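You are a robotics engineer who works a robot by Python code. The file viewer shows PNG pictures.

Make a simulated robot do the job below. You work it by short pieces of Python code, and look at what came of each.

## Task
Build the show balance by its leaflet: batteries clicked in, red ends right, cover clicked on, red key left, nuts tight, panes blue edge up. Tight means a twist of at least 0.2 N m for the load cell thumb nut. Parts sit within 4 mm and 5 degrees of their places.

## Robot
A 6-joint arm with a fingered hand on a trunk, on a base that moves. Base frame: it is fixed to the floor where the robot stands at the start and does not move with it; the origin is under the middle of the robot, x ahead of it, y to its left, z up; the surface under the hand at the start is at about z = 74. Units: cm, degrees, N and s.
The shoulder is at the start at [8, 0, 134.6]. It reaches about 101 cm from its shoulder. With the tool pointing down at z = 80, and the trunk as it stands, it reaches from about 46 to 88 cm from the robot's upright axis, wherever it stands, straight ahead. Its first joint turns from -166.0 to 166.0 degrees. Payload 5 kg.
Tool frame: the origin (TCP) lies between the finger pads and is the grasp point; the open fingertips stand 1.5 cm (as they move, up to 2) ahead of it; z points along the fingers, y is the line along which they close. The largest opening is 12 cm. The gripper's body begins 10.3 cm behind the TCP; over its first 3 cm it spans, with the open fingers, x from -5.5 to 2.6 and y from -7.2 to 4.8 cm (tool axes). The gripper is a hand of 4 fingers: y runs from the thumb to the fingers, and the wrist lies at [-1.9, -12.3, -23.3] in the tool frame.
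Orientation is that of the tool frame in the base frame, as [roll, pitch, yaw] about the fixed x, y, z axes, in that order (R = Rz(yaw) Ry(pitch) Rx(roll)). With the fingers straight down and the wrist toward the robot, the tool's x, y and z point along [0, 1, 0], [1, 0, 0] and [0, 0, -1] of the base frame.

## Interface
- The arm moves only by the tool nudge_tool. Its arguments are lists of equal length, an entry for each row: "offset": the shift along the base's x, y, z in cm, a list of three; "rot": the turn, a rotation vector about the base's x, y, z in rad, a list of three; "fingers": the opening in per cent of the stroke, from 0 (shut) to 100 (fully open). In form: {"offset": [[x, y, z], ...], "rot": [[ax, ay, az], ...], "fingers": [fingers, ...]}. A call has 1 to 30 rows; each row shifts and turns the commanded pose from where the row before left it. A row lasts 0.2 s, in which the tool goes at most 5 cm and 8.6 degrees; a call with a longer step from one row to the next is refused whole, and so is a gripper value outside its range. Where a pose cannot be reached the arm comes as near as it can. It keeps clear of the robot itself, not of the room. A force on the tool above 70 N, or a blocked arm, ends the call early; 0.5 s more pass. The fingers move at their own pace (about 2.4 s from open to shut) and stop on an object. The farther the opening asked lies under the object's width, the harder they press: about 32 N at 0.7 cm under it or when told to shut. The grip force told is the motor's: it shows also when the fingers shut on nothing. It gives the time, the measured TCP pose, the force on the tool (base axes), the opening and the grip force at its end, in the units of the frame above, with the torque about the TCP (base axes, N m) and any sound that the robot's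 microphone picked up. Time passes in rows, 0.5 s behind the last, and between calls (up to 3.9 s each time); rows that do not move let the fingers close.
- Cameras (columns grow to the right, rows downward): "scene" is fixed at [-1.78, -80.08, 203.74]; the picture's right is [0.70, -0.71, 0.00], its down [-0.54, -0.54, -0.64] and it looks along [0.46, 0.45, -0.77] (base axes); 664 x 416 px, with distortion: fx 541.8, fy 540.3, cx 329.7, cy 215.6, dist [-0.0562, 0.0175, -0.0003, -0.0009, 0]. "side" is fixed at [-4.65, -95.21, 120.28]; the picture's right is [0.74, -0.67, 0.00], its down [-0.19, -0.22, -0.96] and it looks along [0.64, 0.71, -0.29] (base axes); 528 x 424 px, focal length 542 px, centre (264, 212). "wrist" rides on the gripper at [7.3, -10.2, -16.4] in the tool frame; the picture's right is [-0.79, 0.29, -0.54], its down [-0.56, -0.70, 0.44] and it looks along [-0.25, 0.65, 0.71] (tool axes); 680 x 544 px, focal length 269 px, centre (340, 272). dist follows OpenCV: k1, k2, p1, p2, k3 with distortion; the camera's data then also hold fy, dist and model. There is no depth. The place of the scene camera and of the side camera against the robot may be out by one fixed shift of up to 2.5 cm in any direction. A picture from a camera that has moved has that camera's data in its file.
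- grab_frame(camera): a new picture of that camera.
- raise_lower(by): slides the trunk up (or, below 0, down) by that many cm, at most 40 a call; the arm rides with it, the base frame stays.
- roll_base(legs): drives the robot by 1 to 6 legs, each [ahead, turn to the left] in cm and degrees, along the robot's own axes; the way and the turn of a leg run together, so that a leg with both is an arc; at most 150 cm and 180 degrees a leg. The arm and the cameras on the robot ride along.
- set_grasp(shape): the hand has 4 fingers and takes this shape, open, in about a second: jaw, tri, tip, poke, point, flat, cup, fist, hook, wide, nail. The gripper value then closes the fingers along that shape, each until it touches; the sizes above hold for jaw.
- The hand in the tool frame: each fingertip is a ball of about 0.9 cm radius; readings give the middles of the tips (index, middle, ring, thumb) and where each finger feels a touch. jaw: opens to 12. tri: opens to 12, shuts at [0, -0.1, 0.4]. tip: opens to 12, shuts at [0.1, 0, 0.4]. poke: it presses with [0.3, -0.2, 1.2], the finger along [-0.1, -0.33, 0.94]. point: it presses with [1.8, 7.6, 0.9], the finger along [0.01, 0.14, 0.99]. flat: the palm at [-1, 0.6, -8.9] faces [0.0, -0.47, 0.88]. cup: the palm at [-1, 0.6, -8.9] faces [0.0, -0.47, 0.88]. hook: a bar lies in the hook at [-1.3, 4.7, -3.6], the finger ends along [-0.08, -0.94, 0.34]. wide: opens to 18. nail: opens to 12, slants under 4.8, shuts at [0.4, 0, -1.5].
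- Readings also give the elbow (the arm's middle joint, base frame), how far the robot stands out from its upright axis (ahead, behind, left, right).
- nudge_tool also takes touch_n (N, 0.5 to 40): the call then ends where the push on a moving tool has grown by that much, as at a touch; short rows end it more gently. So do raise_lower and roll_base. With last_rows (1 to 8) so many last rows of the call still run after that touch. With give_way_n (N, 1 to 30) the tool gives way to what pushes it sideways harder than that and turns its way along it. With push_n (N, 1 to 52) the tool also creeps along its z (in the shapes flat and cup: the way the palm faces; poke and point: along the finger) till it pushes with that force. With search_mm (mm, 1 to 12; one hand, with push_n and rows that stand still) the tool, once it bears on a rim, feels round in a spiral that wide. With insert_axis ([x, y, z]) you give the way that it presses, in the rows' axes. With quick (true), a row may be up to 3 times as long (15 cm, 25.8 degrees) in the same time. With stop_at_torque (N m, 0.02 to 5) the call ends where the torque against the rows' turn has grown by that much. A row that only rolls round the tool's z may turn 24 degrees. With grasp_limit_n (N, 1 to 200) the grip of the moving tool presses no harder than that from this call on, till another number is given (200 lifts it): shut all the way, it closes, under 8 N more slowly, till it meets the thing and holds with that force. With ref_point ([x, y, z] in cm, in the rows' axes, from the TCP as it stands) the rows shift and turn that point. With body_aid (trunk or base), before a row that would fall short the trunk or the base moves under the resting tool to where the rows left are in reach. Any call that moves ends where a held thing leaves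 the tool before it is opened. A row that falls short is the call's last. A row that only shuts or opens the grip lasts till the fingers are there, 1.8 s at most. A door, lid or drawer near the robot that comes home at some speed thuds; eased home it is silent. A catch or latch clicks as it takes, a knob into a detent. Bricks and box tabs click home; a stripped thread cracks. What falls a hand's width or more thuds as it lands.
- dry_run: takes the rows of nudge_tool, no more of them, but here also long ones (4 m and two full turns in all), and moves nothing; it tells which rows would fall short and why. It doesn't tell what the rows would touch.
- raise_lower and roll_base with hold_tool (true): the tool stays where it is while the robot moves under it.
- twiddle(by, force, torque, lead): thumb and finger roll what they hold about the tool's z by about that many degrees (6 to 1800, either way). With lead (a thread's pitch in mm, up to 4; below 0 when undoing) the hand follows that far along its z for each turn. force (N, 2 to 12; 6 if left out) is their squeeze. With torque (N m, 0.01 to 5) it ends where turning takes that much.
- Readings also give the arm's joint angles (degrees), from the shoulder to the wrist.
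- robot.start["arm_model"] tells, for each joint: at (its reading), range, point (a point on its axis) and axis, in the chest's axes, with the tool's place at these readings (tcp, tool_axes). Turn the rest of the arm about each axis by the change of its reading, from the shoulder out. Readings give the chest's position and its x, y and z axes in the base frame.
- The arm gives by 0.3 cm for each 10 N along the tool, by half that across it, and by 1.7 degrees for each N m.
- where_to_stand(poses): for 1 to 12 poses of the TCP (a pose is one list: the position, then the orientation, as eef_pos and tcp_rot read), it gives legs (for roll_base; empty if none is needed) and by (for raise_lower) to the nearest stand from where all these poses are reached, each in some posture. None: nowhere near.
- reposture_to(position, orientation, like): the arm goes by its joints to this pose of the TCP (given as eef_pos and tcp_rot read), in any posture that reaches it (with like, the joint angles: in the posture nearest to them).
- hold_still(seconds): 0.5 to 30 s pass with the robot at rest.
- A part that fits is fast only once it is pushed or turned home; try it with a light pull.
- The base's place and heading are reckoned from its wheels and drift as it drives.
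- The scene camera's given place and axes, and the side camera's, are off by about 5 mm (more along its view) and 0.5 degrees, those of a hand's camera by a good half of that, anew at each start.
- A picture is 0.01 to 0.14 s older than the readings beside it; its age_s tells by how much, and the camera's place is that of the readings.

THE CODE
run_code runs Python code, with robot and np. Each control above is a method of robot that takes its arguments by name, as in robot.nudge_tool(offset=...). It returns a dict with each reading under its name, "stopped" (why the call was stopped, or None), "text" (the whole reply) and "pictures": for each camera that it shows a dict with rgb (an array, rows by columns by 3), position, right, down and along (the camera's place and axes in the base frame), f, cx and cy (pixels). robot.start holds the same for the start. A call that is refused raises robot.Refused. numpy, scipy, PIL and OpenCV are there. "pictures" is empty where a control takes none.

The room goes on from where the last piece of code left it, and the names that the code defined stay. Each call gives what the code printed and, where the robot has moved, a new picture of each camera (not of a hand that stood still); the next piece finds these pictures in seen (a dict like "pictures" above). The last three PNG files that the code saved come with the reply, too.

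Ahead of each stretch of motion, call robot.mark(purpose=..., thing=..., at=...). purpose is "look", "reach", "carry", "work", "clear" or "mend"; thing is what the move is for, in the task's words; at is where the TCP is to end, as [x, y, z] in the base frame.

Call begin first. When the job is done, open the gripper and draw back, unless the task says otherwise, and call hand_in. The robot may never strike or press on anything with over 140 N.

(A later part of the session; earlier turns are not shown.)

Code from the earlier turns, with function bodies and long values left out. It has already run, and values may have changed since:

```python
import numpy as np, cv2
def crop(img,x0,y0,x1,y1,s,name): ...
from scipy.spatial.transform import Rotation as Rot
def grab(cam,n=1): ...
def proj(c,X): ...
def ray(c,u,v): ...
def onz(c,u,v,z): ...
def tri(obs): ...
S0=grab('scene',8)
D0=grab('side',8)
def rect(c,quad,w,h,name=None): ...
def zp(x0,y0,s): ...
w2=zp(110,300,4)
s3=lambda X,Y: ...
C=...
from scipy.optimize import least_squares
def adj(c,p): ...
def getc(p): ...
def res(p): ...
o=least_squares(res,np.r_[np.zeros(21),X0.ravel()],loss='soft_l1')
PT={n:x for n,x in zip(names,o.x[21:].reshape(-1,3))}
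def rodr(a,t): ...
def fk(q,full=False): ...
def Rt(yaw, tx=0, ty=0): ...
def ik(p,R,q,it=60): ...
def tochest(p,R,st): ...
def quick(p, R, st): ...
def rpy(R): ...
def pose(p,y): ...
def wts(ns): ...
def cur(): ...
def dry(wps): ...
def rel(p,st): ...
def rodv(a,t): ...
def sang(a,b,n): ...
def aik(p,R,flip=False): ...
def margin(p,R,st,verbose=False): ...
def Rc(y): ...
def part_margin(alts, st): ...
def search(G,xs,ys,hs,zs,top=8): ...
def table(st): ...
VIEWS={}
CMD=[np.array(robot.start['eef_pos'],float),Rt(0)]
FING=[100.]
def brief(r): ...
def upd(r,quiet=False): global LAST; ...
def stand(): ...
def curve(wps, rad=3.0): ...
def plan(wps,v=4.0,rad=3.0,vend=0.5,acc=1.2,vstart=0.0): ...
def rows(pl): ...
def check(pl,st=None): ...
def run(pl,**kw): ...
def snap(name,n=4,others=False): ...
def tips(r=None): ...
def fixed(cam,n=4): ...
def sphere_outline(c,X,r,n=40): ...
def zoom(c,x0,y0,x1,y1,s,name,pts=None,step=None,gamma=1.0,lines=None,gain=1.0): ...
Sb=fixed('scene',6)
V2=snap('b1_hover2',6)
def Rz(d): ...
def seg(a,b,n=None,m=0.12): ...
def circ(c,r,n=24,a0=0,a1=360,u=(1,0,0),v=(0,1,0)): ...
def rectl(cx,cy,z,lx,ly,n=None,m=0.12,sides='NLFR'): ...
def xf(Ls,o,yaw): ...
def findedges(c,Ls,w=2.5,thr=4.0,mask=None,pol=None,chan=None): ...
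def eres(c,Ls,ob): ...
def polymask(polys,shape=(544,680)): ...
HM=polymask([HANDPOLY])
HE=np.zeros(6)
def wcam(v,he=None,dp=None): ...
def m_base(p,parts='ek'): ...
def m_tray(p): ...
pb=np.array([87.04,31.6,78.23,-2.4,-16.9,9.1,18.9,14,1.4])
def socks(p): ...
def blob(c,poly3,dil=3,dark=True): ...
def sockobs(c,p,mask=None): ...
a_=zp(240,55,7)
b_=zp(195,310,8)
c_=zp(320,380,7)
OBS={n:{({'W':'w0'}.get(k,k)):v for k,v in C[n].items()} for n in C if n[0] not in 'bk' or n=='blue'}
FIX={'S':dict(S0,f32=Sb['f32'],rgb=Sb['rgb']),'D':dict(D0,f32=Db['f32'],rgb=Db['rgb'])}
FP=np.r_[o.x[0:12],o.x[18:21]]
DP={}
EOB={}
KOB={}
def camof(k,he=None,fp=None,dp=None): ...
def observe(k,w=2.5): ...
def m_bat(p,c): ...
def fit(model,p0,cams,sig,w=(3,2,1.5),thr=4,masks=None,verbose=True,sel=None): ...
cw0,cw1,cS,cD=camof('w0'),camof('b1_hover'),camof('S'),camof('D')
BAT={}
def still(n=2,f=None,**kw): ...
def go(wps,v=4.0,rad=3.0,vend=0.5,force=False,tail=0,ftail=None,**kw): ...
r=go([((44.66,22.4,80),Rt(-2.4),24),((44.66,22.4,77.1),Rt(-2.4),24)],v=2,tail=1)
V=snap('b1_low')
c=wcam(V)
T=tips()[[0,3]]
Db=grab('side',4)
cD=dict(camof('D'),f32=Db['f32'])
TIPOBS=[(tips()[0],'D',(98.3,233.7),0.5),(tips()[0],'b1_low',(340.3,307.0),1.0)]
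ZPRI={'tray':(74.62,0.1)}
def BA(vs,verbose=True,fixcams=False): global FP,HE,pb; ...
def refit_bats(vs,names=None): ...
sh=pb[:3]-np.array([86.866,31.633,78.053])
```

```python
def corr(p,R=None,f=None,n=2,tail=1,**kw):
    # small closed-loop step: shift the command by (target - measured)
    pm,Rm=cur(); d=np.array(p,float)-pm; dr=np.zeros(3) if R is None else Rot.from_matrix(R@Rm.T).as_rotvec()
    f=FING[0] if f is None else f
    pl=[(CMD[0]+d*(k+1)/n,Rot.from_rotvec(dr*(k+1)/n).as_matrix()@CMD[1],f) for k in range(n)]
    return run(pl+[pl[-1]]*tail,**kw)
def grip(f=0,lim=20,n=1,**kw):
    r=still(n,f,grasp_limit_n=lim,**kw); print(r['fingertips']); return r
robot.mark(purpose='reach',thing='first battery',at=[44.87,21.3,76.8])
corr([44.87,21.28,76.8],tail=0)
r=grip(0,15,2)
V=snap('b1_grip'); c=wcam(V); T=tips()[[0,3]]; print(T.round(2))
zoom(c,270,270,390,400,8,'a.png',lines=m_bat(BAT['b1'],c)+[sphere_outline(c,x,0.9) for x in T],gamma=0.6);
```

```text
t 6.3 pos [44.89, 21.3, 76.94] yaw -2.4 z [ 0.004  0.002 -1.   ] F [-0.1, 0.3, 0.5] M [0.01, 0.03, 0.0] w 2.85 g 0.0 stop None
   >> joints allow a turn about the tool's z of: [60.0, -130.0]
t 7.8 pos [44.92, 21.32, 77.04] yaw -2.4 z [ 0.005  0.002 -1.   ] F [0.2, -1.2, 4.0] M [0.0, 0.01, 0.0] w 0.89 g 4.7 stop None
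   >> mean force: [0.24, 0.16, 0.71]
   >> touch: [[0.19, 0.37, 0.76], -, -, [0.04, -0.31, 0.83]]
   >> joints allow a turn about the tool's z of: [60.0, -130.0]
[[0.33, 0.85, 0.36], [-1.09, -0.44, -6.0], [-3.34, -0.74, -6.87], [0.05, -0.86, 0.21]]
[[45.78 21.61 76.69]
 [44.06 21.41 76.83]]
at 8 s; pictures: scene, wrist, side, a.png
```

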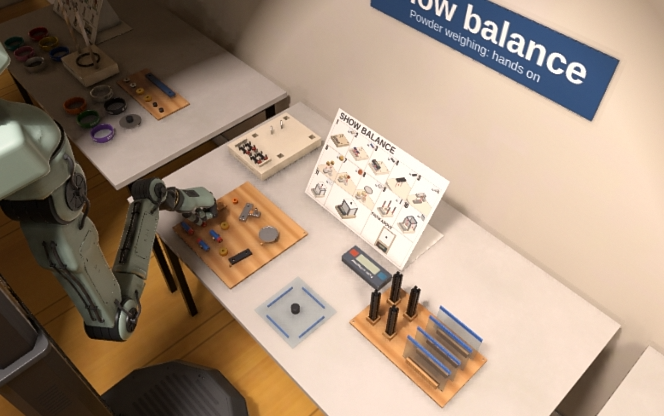

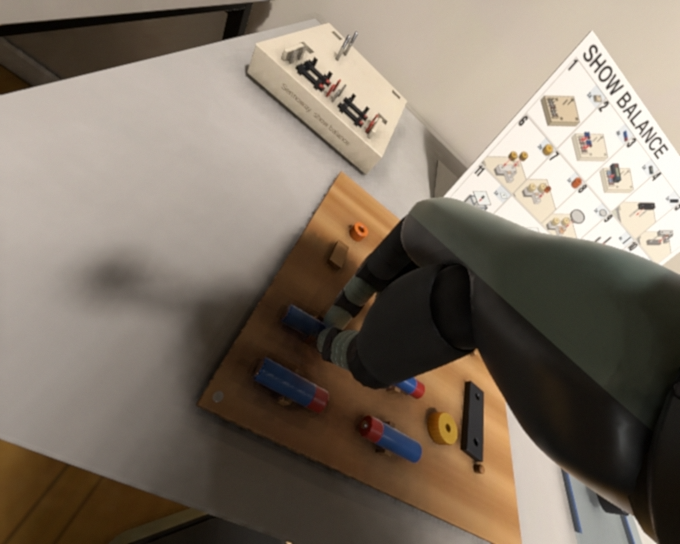

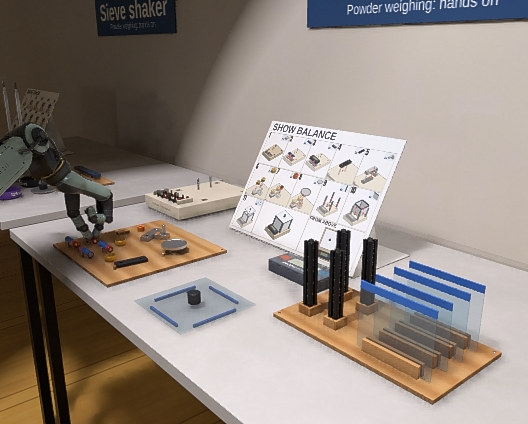

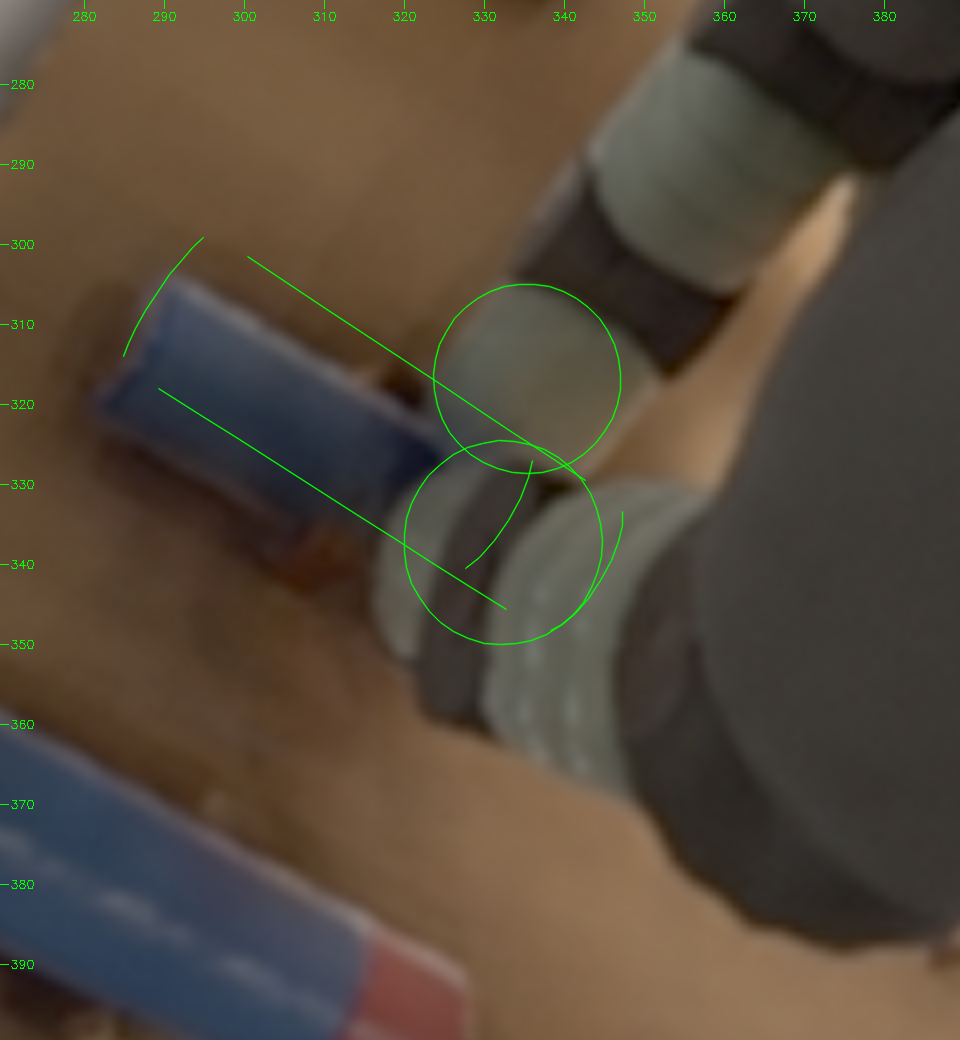

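```python
def fixv(k,n=4):
    g=grab('scene' if k=='S' else 'side',n); return dict(camof(k),f32=g['f32'],rgb=g['rgb'])
cD=fixv('D');cS=fixv('S')
zoom(cD,55,205,125,265,14,'a.png',lines=m_bat(BAT['b1'],cD)+[sphere_outline(cD,x,0.9) for x in T],gamma=0.6)
zoom(cD,55,205,125,265,14,'b.png',gamma=0.6)
zoom(cS,170,195,240,255,14,'c.png',lines=m_bat(BAT['b1'],cS),gamma=0.6);
```

```text
at 8 s; pictures: a.png, b.png, c.png
```

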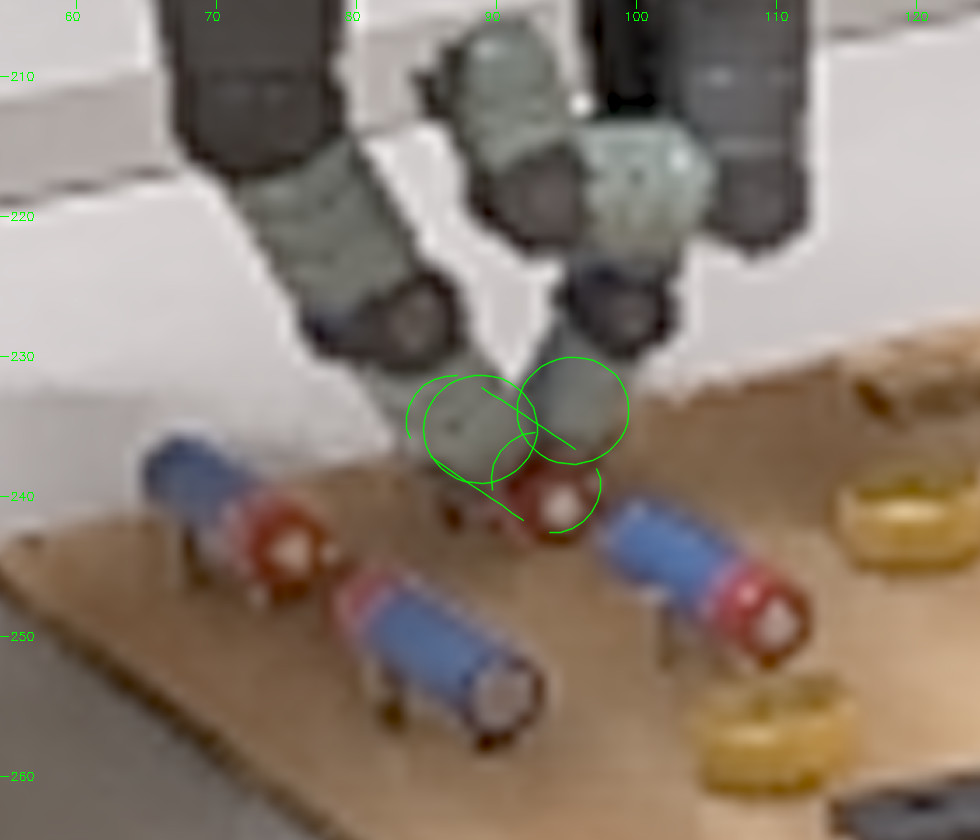

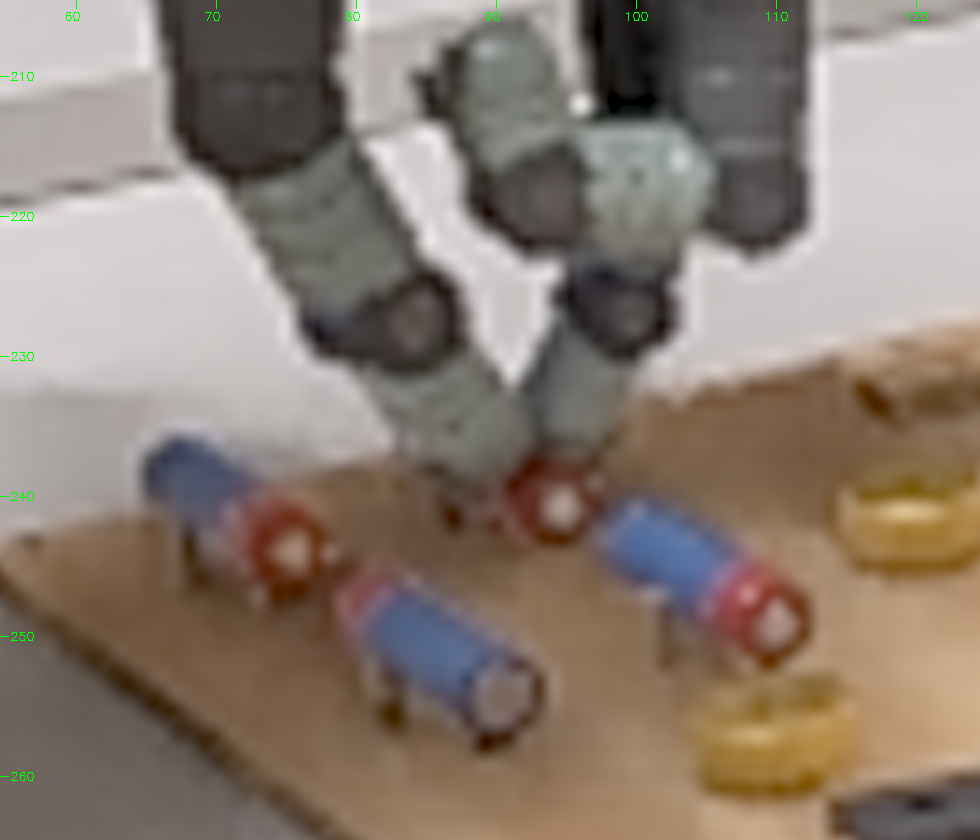

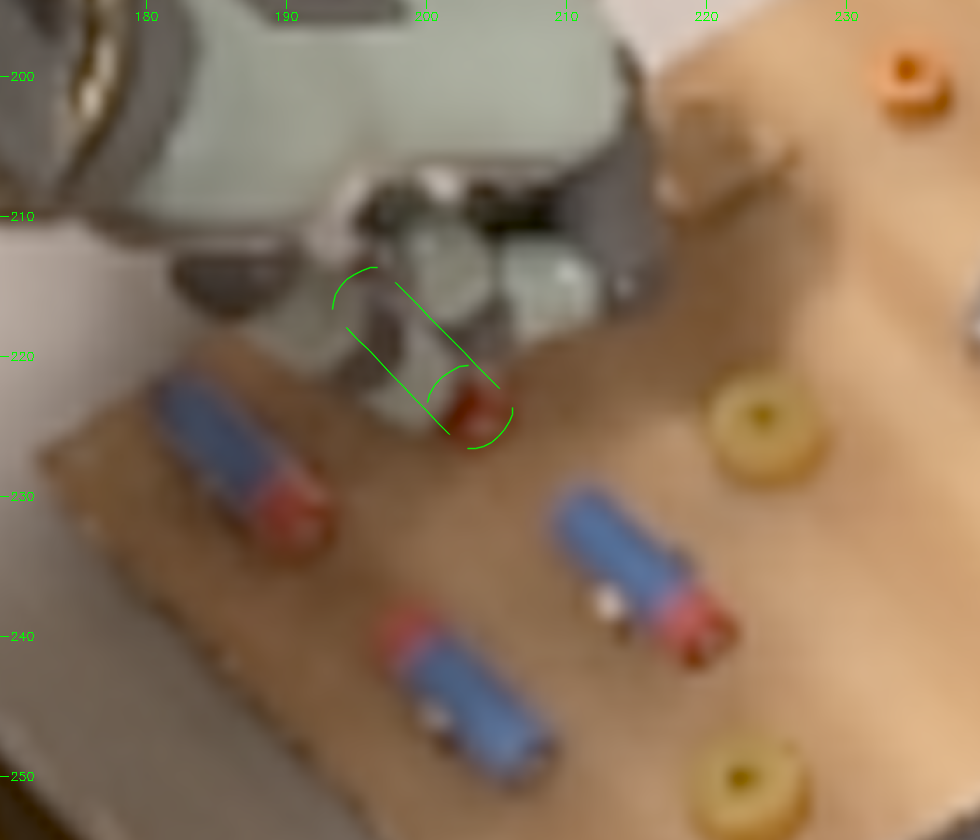

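```python
robot.mark(purpose='mend',thing='first battery',at=[44.85,21.3,76.25])
r=still(4,20); print(r['fingertips'])
V=snap('b1_open'); c=wcam(V); T=tips()[[0,3]]; print(T.round(2))
cD=fixv('D');cS=fixv('S')
zoom(c,270,270,390,400,8,'a.png',lines=m_bat(BAT['b1'],c)+[sphere_outline(c,x,0.9) for x in T],gamma=0.6);
zoom(cD,55,205,125,265,14,'b.png',lines=m_bat(BAT['b1'],cD),gamma=0.6);
```

```text
t 9.5 pos [44.9, 21.34, 76.91] yaw -2.4 z [ 0.005  0.002 -1.   ] F [0.2, 0.4, 0.1] M [-0.02, 0.01, 0.01] w 2.5 g 0.1 stop None
   >> mean force: [-0.01, -0.03, 2.92]
   >> joints allow a turn about the tool's z of: [60.0, -130.0]
[[0.1, 2.11, 0.46], [-1.12, -0.52, -5.58], [-3.37, -0.78, -6.6], [-0.02, -2.17, 0.42]]
[[47.01 21.35 76.46]
 [42.73 21.41 76.48]]
at 10 s; pictures: scene, wrist, side, a.png, b.png
```

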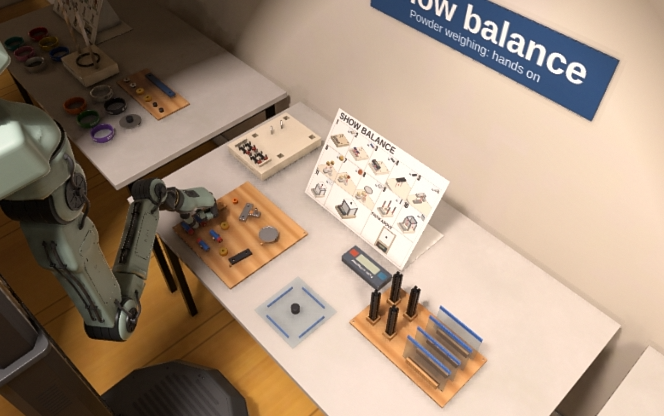

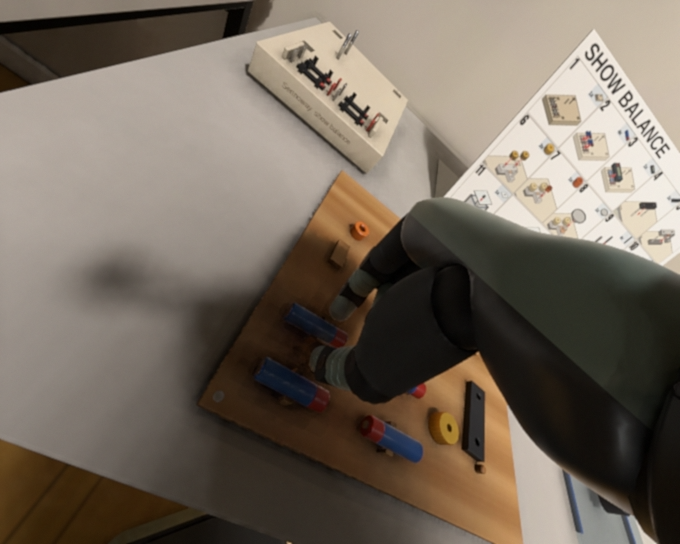

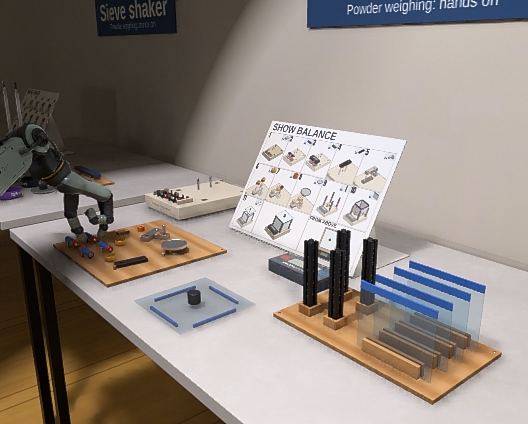

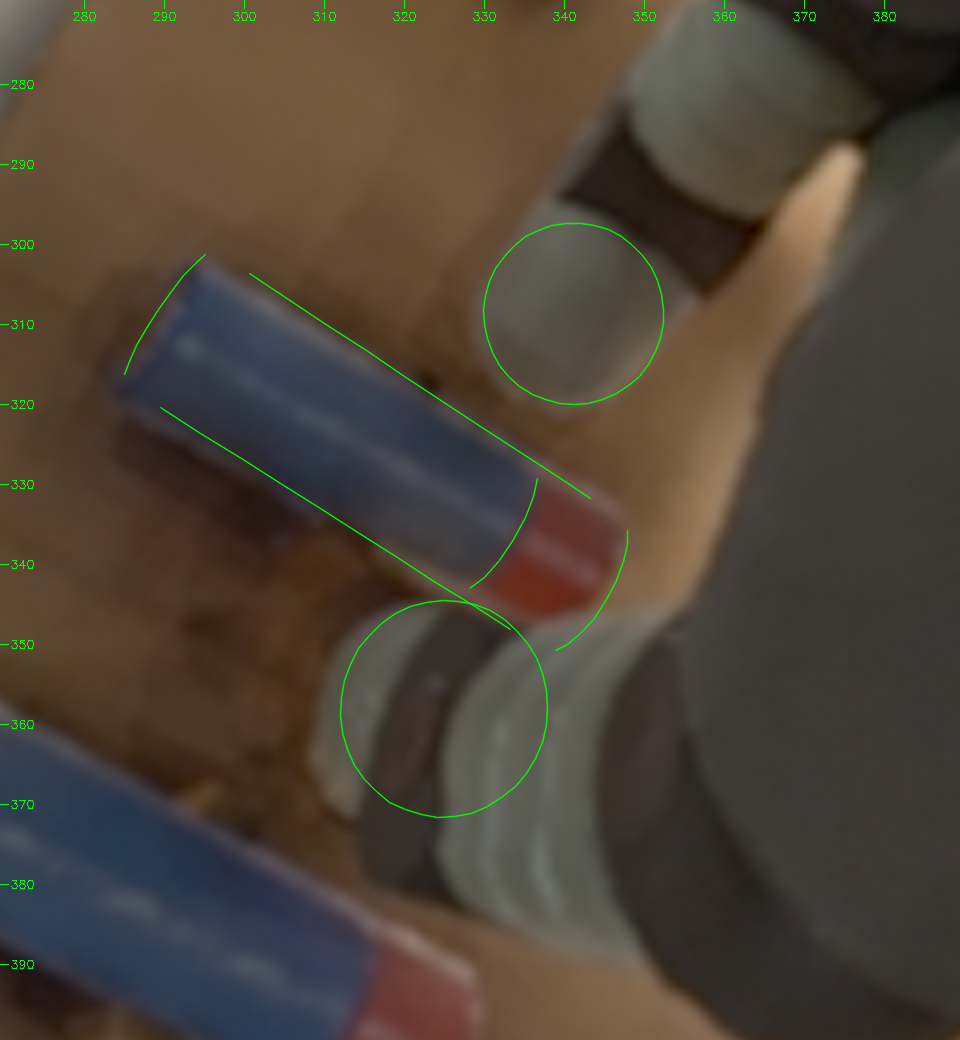

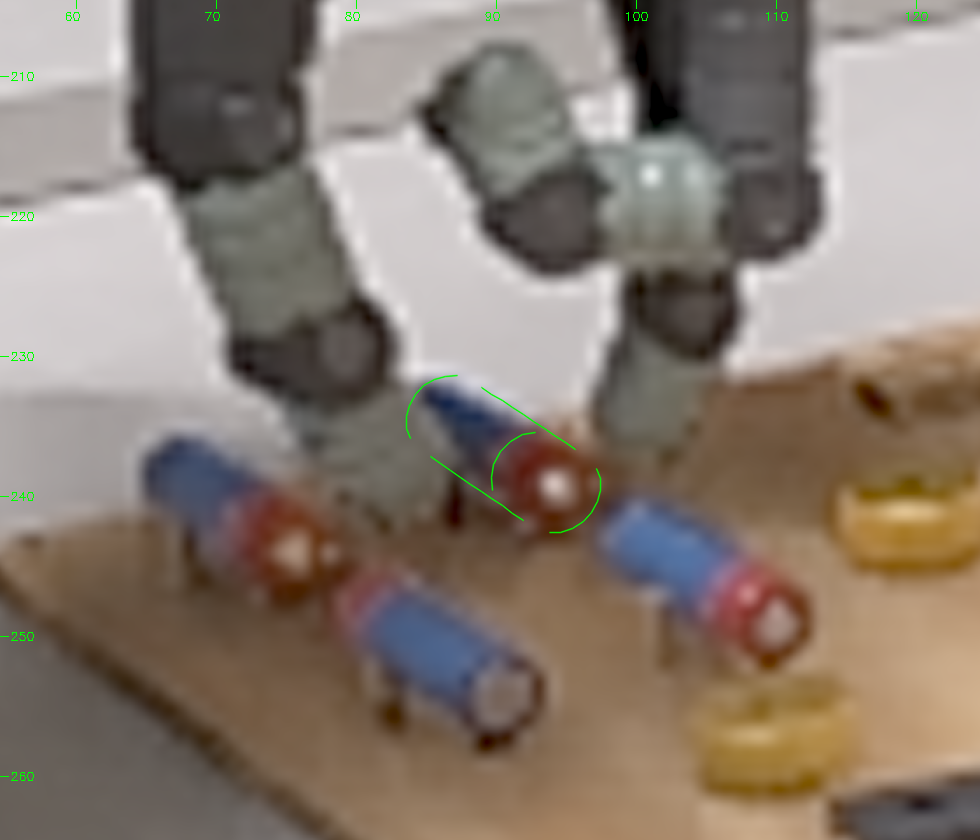

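```python
corr([44.85,21.3,76.2],tail=0)
r=grip(0,12,2)
V=snap('b1_grip'); c=wcam(V); T=tips()[[0,3]]; print(T.round(2))
zoom(c,270,270,390,400,8,'a.png',lines=m_bat(BAT['b1'],c)+[sphere_outline(c,x,0.9) for x in T],gamma=0.6);
```

```text
t 10.1 pos [44.88, 21.33, 76.5] yaw -2.4 z [ 0.005  0.002 -1.   ] F [-0.4, 0.3, 3.2] M [0.02, 0.11, -0.01] w 2.48 g 0.1 stop None
   >> touch: [-, -, -, [0.54, -2.7, 1.58]]
   >> joints allow a turn about the tool's z of: [60.0, -130.0]
t 11.0 pos [44.89, 21.31, 76.53] yaw -2.4 z [ 0.007  0.001 -1.   ] F [1.1, -0.2, 3.8] M [0.01, -0.06, -0.01] w 0.99 g 9.0 stop None
   >> mean force: [-0.63, -0.52, 3.44]
   >> touch: [[0.43, 1.48, 1.21], -, -, [0.04, -0.81, 0.53]]
   >> joints allow a turn about the tool's z of: [60.0, -130.0]
[[0.23, 1.6, 0.54], [-1.14, -0.3, -5.59], [-3.37, -0.78, -6.6], [0.03, -1.57, 0.39]]
[[46.5  21.47 76.  ]
 [43.33 21.41 76.13]]
at 11 s; pictures: scene, wrist, side, a.png
```

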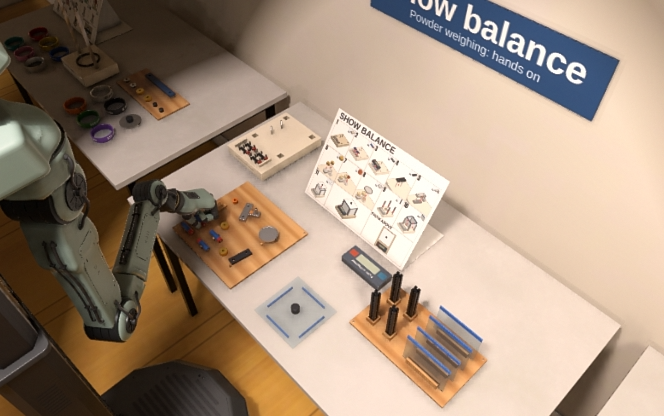

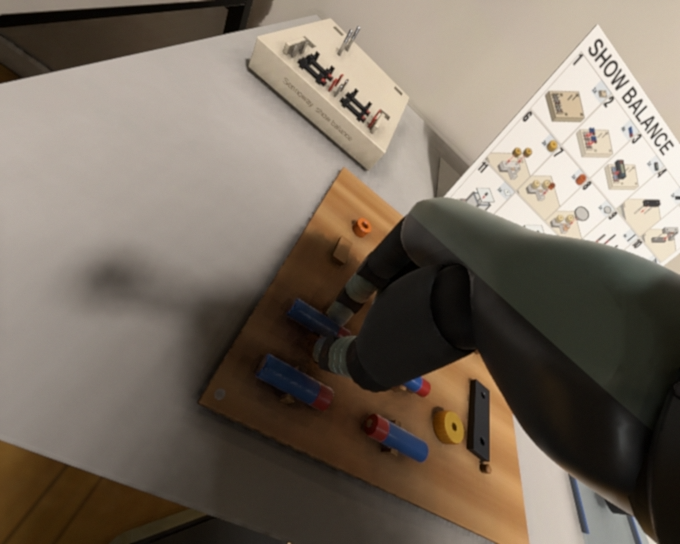

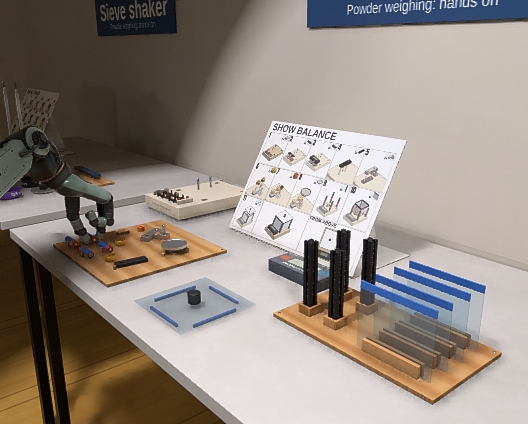

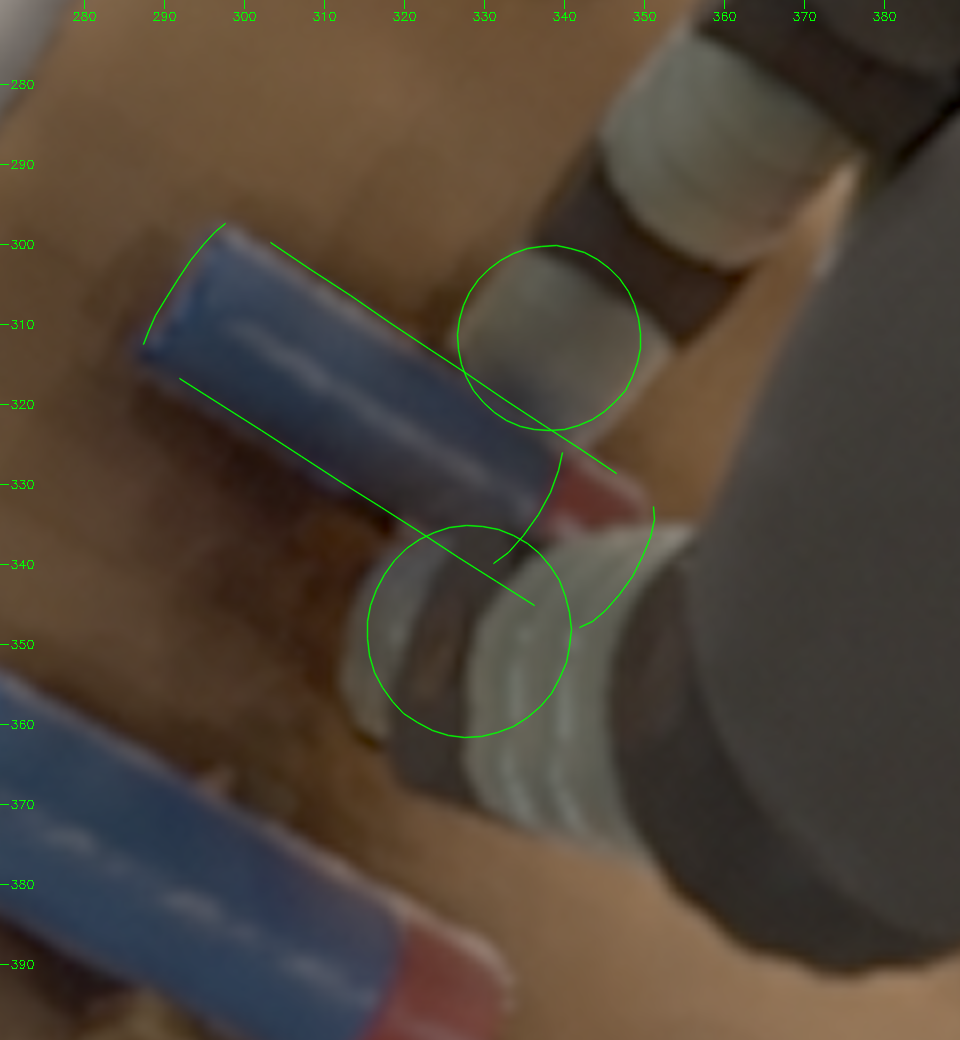

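```python
robot.mark(purpose='carry',thing='first battery',at=[75.3,34.3,83])
p,R=cur()
r=go([((p[0],p[1],79.5),Rt(-2.4),0)],v=1.2,tail=1); print(r['fingertips'])
V=snap('b1_lift'); c=wcam(V); T=tips()[[0,3]]
cD=fixv('D')
g=BAT['b1'].copy(); g[2]+=cur()[0][2]-p[2]
zoom(c,270,270,390,400,8,'a.png',lines=m_bat(g,c),gamma=0.6);
zoom(cD,55,190,125,250,14,'b.png',lines=m_bat(g,cD),gamma=0.6);
```

```text
rows 5 min margin 10.0 at 0; every row is in reach
t 12.4 pos [44.79, 21.2, 79.47] yaw -2.3 z [ 0.005 -0.    -1.   ] F [0.1, -0.1, -0.7] M [0.03, -0.01, 0.01] w 1.1 g 12.3 stop None
   >> touch: [[0.23, 0.73, 0.46], -, -, [0.0, -0.7, 0.34]]
   >> joints allow a turn about the tool's z of: [50.0, -120.0]
[[0.24, 1.28, 0.5], [-1.1, -0.33, -6.9], [-3.27, -0.61, -7.86], [0.05, -1.54, 0.36]]
at 12 s; pictures: scene, wrist, side, a.png, b.png
```

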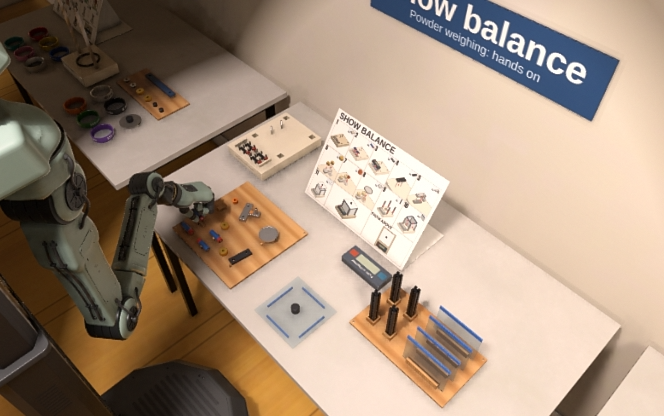

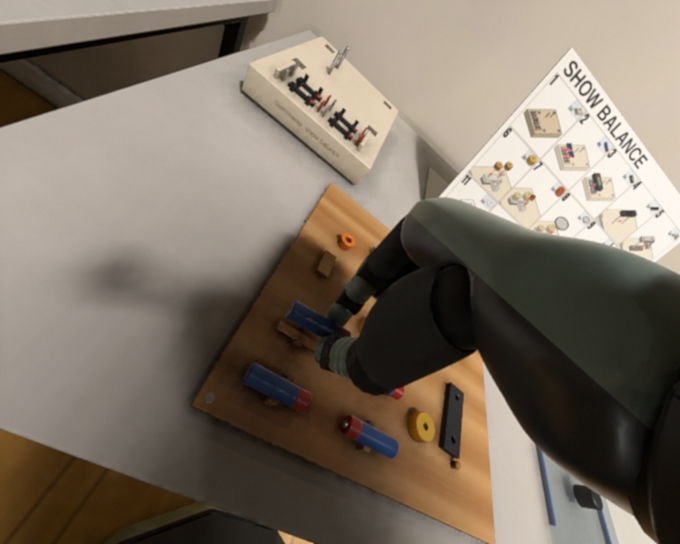

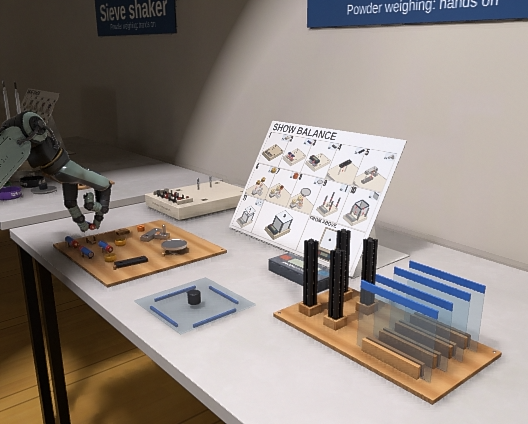

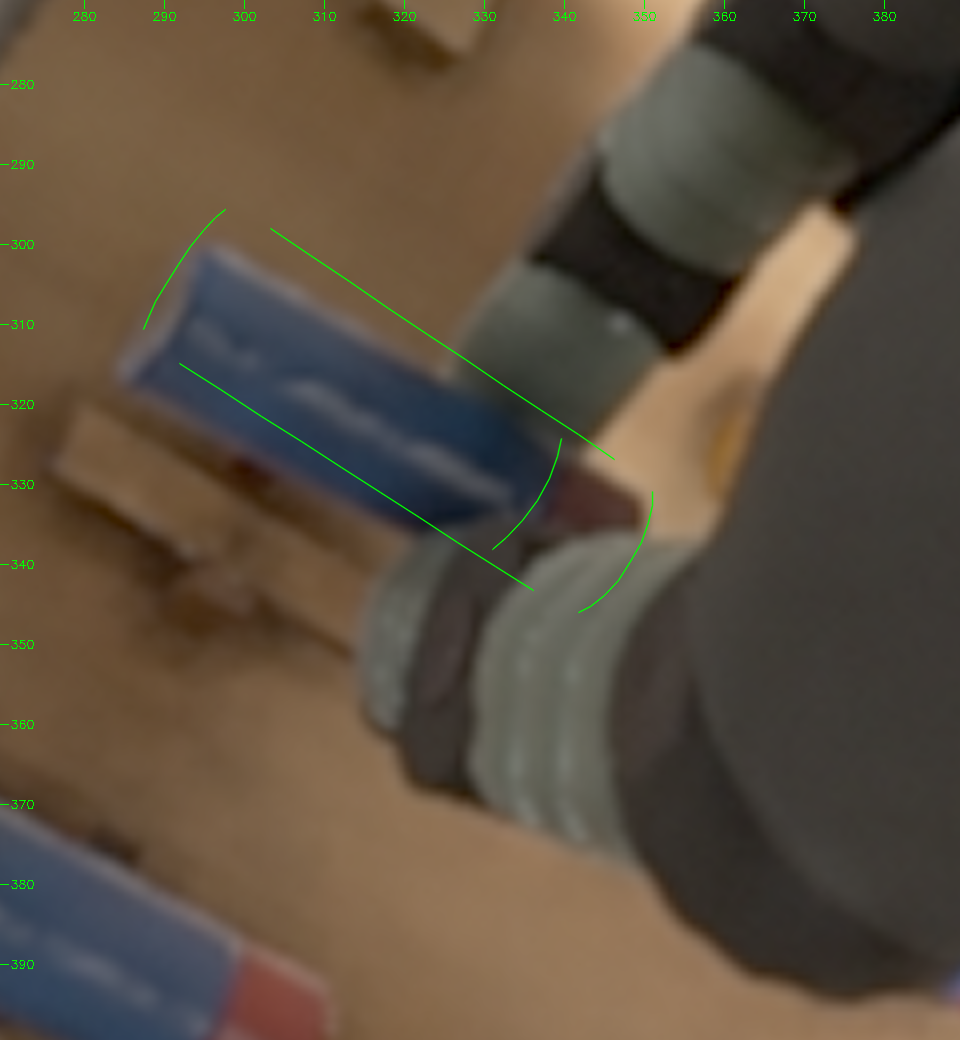

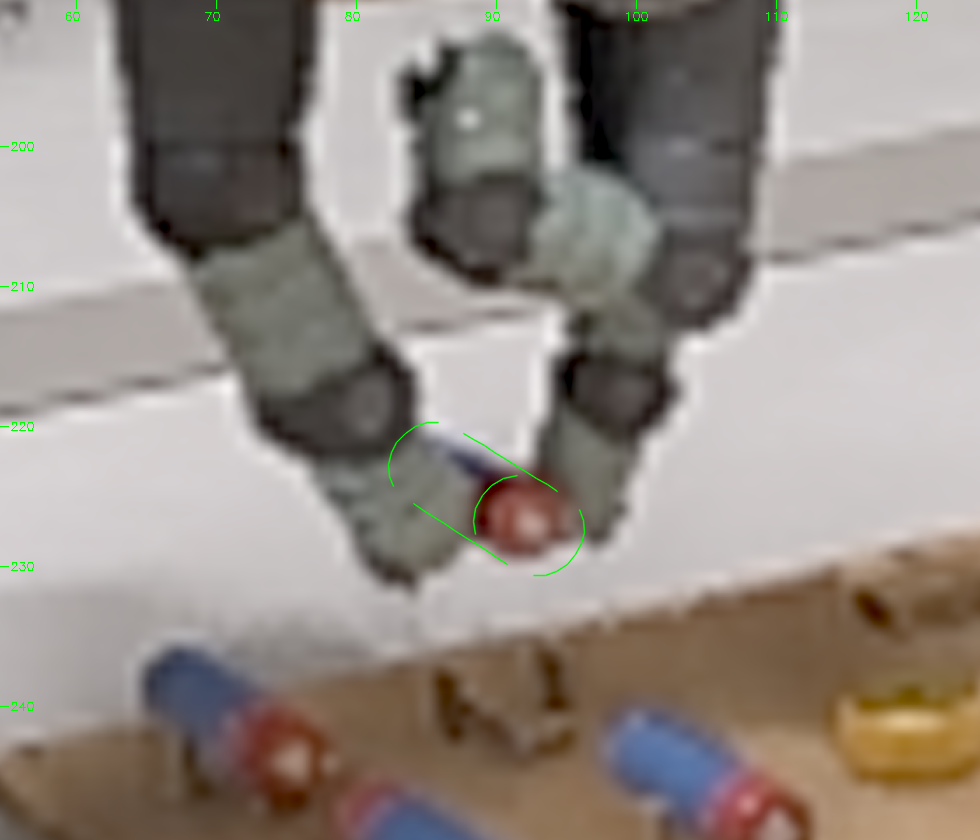

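```python
VIEWS['b1_lift']['side']=cD['f32']
r=go([((48,23,84),Rt(-2.4),0),((70,32.5,85),Rt(-2.4),0),((75.3,34.1,83.5),Rt(-2.4),0)],v=4,tail=1); print(r['fingertips'])
V=snap('b1_over',8); c=wcam(V)
zoom(c,230,240,390,420,6.5,'a.png',gamma=0.6);
zoom(c,190,120,450,420,4,'b.png',lines=m_base(pb),gamma=0.8);
```

```text
rows 13 min margin 12.2 at 0; every row is in reach
t 15.3 pos [75.13, 33.94, 83.4] yaw -2.5 z [-0.  0. -1.] F [0.9, -0.1, 0.0] M [-0.03, 0.01, 0.02] w 1.16 g 12.2 stop None
   >> touch: [[0.21, 0.67, 0.4], -, -, [0.08, -0.66, 0.34]]
   >> joints allow a turn about the tool's z of: [30.0, -70.0]
[[0.24, 1.28, 0.5], [-1.1, -0.33, -6.9], [-3.29, -0.47, -7.87], [-0.07, -1.35, 0.26]]
at 15 s; pictures: scene, wrist, side, a.png, b.png
```

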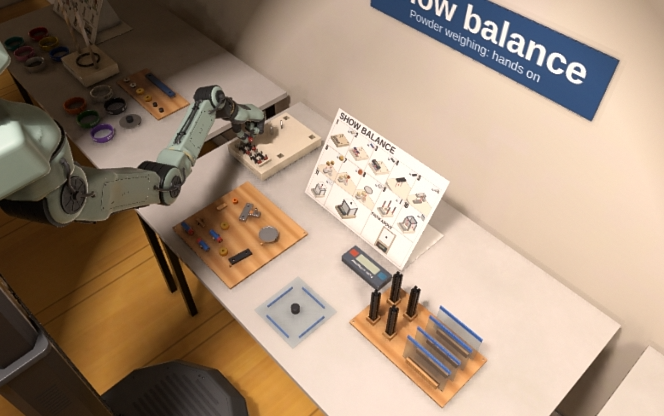

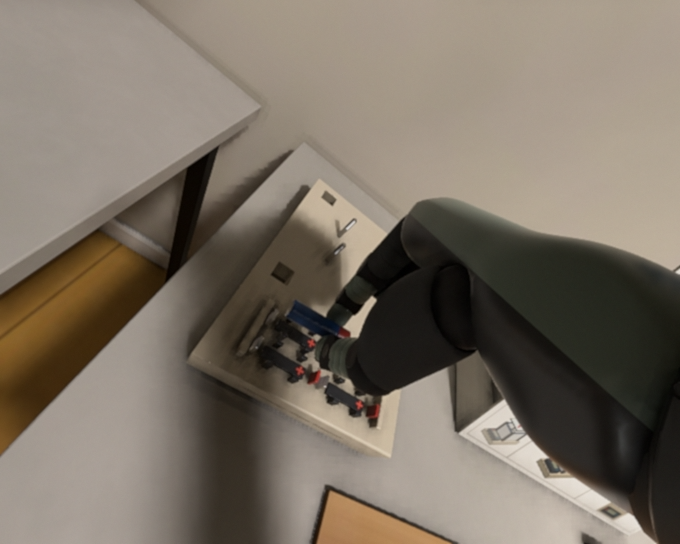

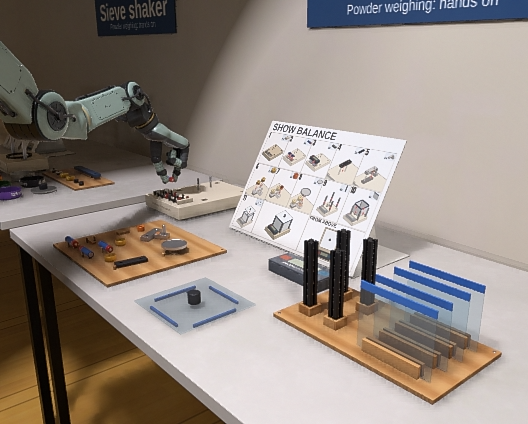

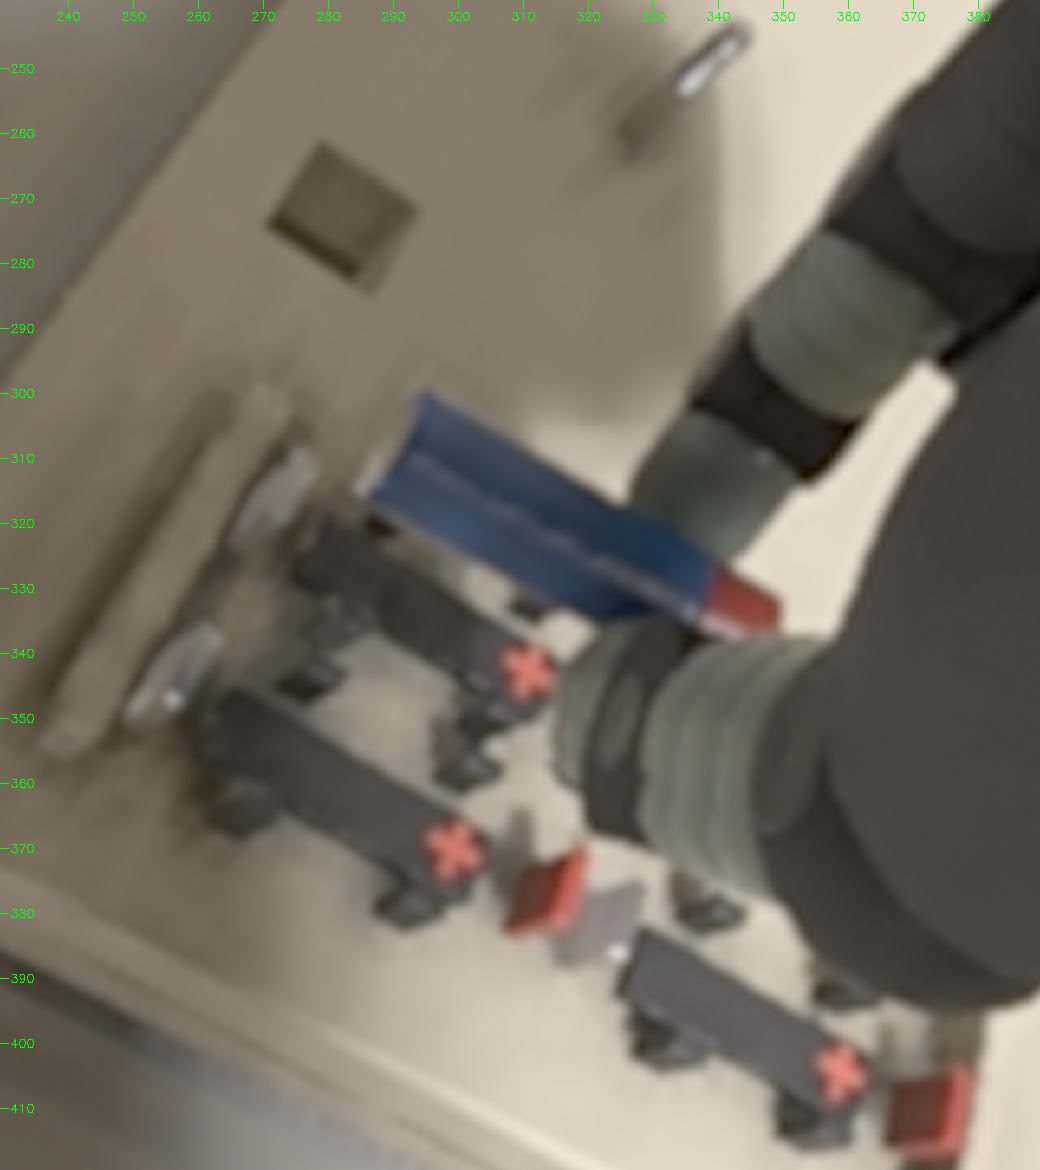

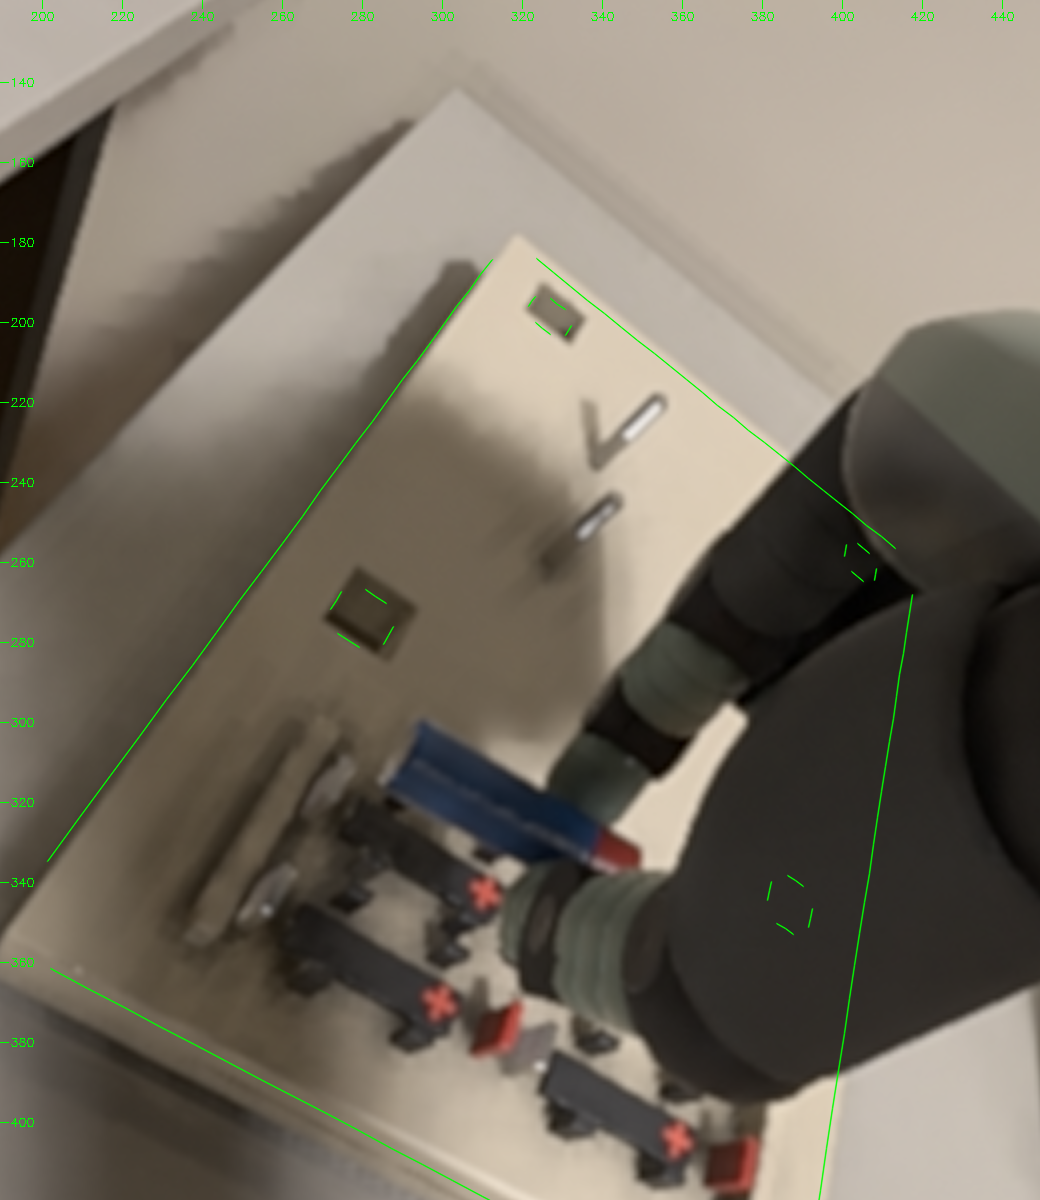

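```python
e_=zp(230,240,6.5); f_=zp(190,120,4)
OBS['plusFL']={'w0':(261,233.7),'b1_hover':a_(539,494),'b1_over':e_(525,671)}; PT['plusFL']=np.array([75.4,33.8,78.6])
OBS['plusNL']={'w0':(253.3,243),'b1_hover':a_(493,538),'b1_over':e_(454,850)}; PT['plusNL']=np.array([72.8,33.9,78.6])
OBS['plusNR']={'w0':(284.2,265.8),'b1_over':e_(840,1071)}; PT['plusNR']=np.array([72.5,27.6,78.6])
OBS['studN']['b1_over']=e_(738,33); OBS['studF']['b1_over']=f_(657,402)
ZPRI['tray']=(74.92,0.05); TIPOBS[0]=TIPOBS[0][:3]+(1.0,); TIPOBS[1]=TIPOBS[1][:3]+(1.5,)
VS=['w0','b1_hover','b1_low','b1_over']
for k in VS: observe(k,4 if k=='b1_over' else 2.5)
BA(VS,False)
for k in VS: observe(k,2)
BA(VS)
def tob(X): return (np.array(X)-pb[:3])@Rz(pb[3])
def frb(X): return np.array(X,float)@Rz(pb[3]).T+pb[:3]
for n in ['plusFL','plusNL','plusNR','studN','studF']: print(n,PT[n].round(2),tob(PT[n]).round(2))
c=camof('b1_over')
zoom(c,190,120,450,420,4,'b.png',lines=m_base(pb),gamma=0.8);
```

```text
HE [0.02  0.134 0.035] [ 0.29 -0.26  0.12] sd [0.13  0.134 0.093] [0.06 0.08 0.1 ]
base [ 87.121  31.465  77.996  -2.842 -16.982   9.044  19.052  13.982   1.5  ] sd [0.147 0.14  0.085 0.108]
  S (90, 0.18, [[0.0, -0.15], [-0.05, -0.04], [-0.22, -0.44]], 0.24, []) 
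  D (75, 0.17, [], 0.16, [[0.8, 0.0]]) 
  w0 (87, 0.09, [[0.06, 0.01], [0.1, -0.02], [-0.02, -0.05], [-0.06, -0.07]], 0.19, []) (array([ 0.02, -0.02,  0.05]), array([-0.08, -0.06, -0.07]))
  b1_hover (92, 0.15, [[-0.1, 0.04], [0.07, -0.11], [-0.16, -0.18]], 0.31, []) (array([ 0.01, -0.01,  0.01]), array([ 0.05, -0.01,  0.  ]))
  b1_low (93, 0.1, [[-0.39, -0.07]], 0, [[-0.5, 0.0]]) (array([ 0.  ,  0.01, -0.02]), array([-0.01,  0.06,  0.05]))
  b1_over (65, 0.16, [[-0.03, 0.01], [0.05, 0.08]], 0.23, []) (array([-0.04,  0.02, -0.04]), array([0.01, 0.03, 0.  ]))
plusFL [75.32 33.75 78.52] [-11.9    1.7    0.52]
plusNL [72.74 33.83 78.51] [-14.48   1.65   0.52]
plusNR [72.39 27.52 78.6 ] [-14.52  -4.67   0.61]
studN [85.08 35.19 81.46] [-2.22  3.62  3.46]
studF [89.51 34.99 81.41] [2.21 3.64 3.41]
at 15 s; pictures: b.png
```

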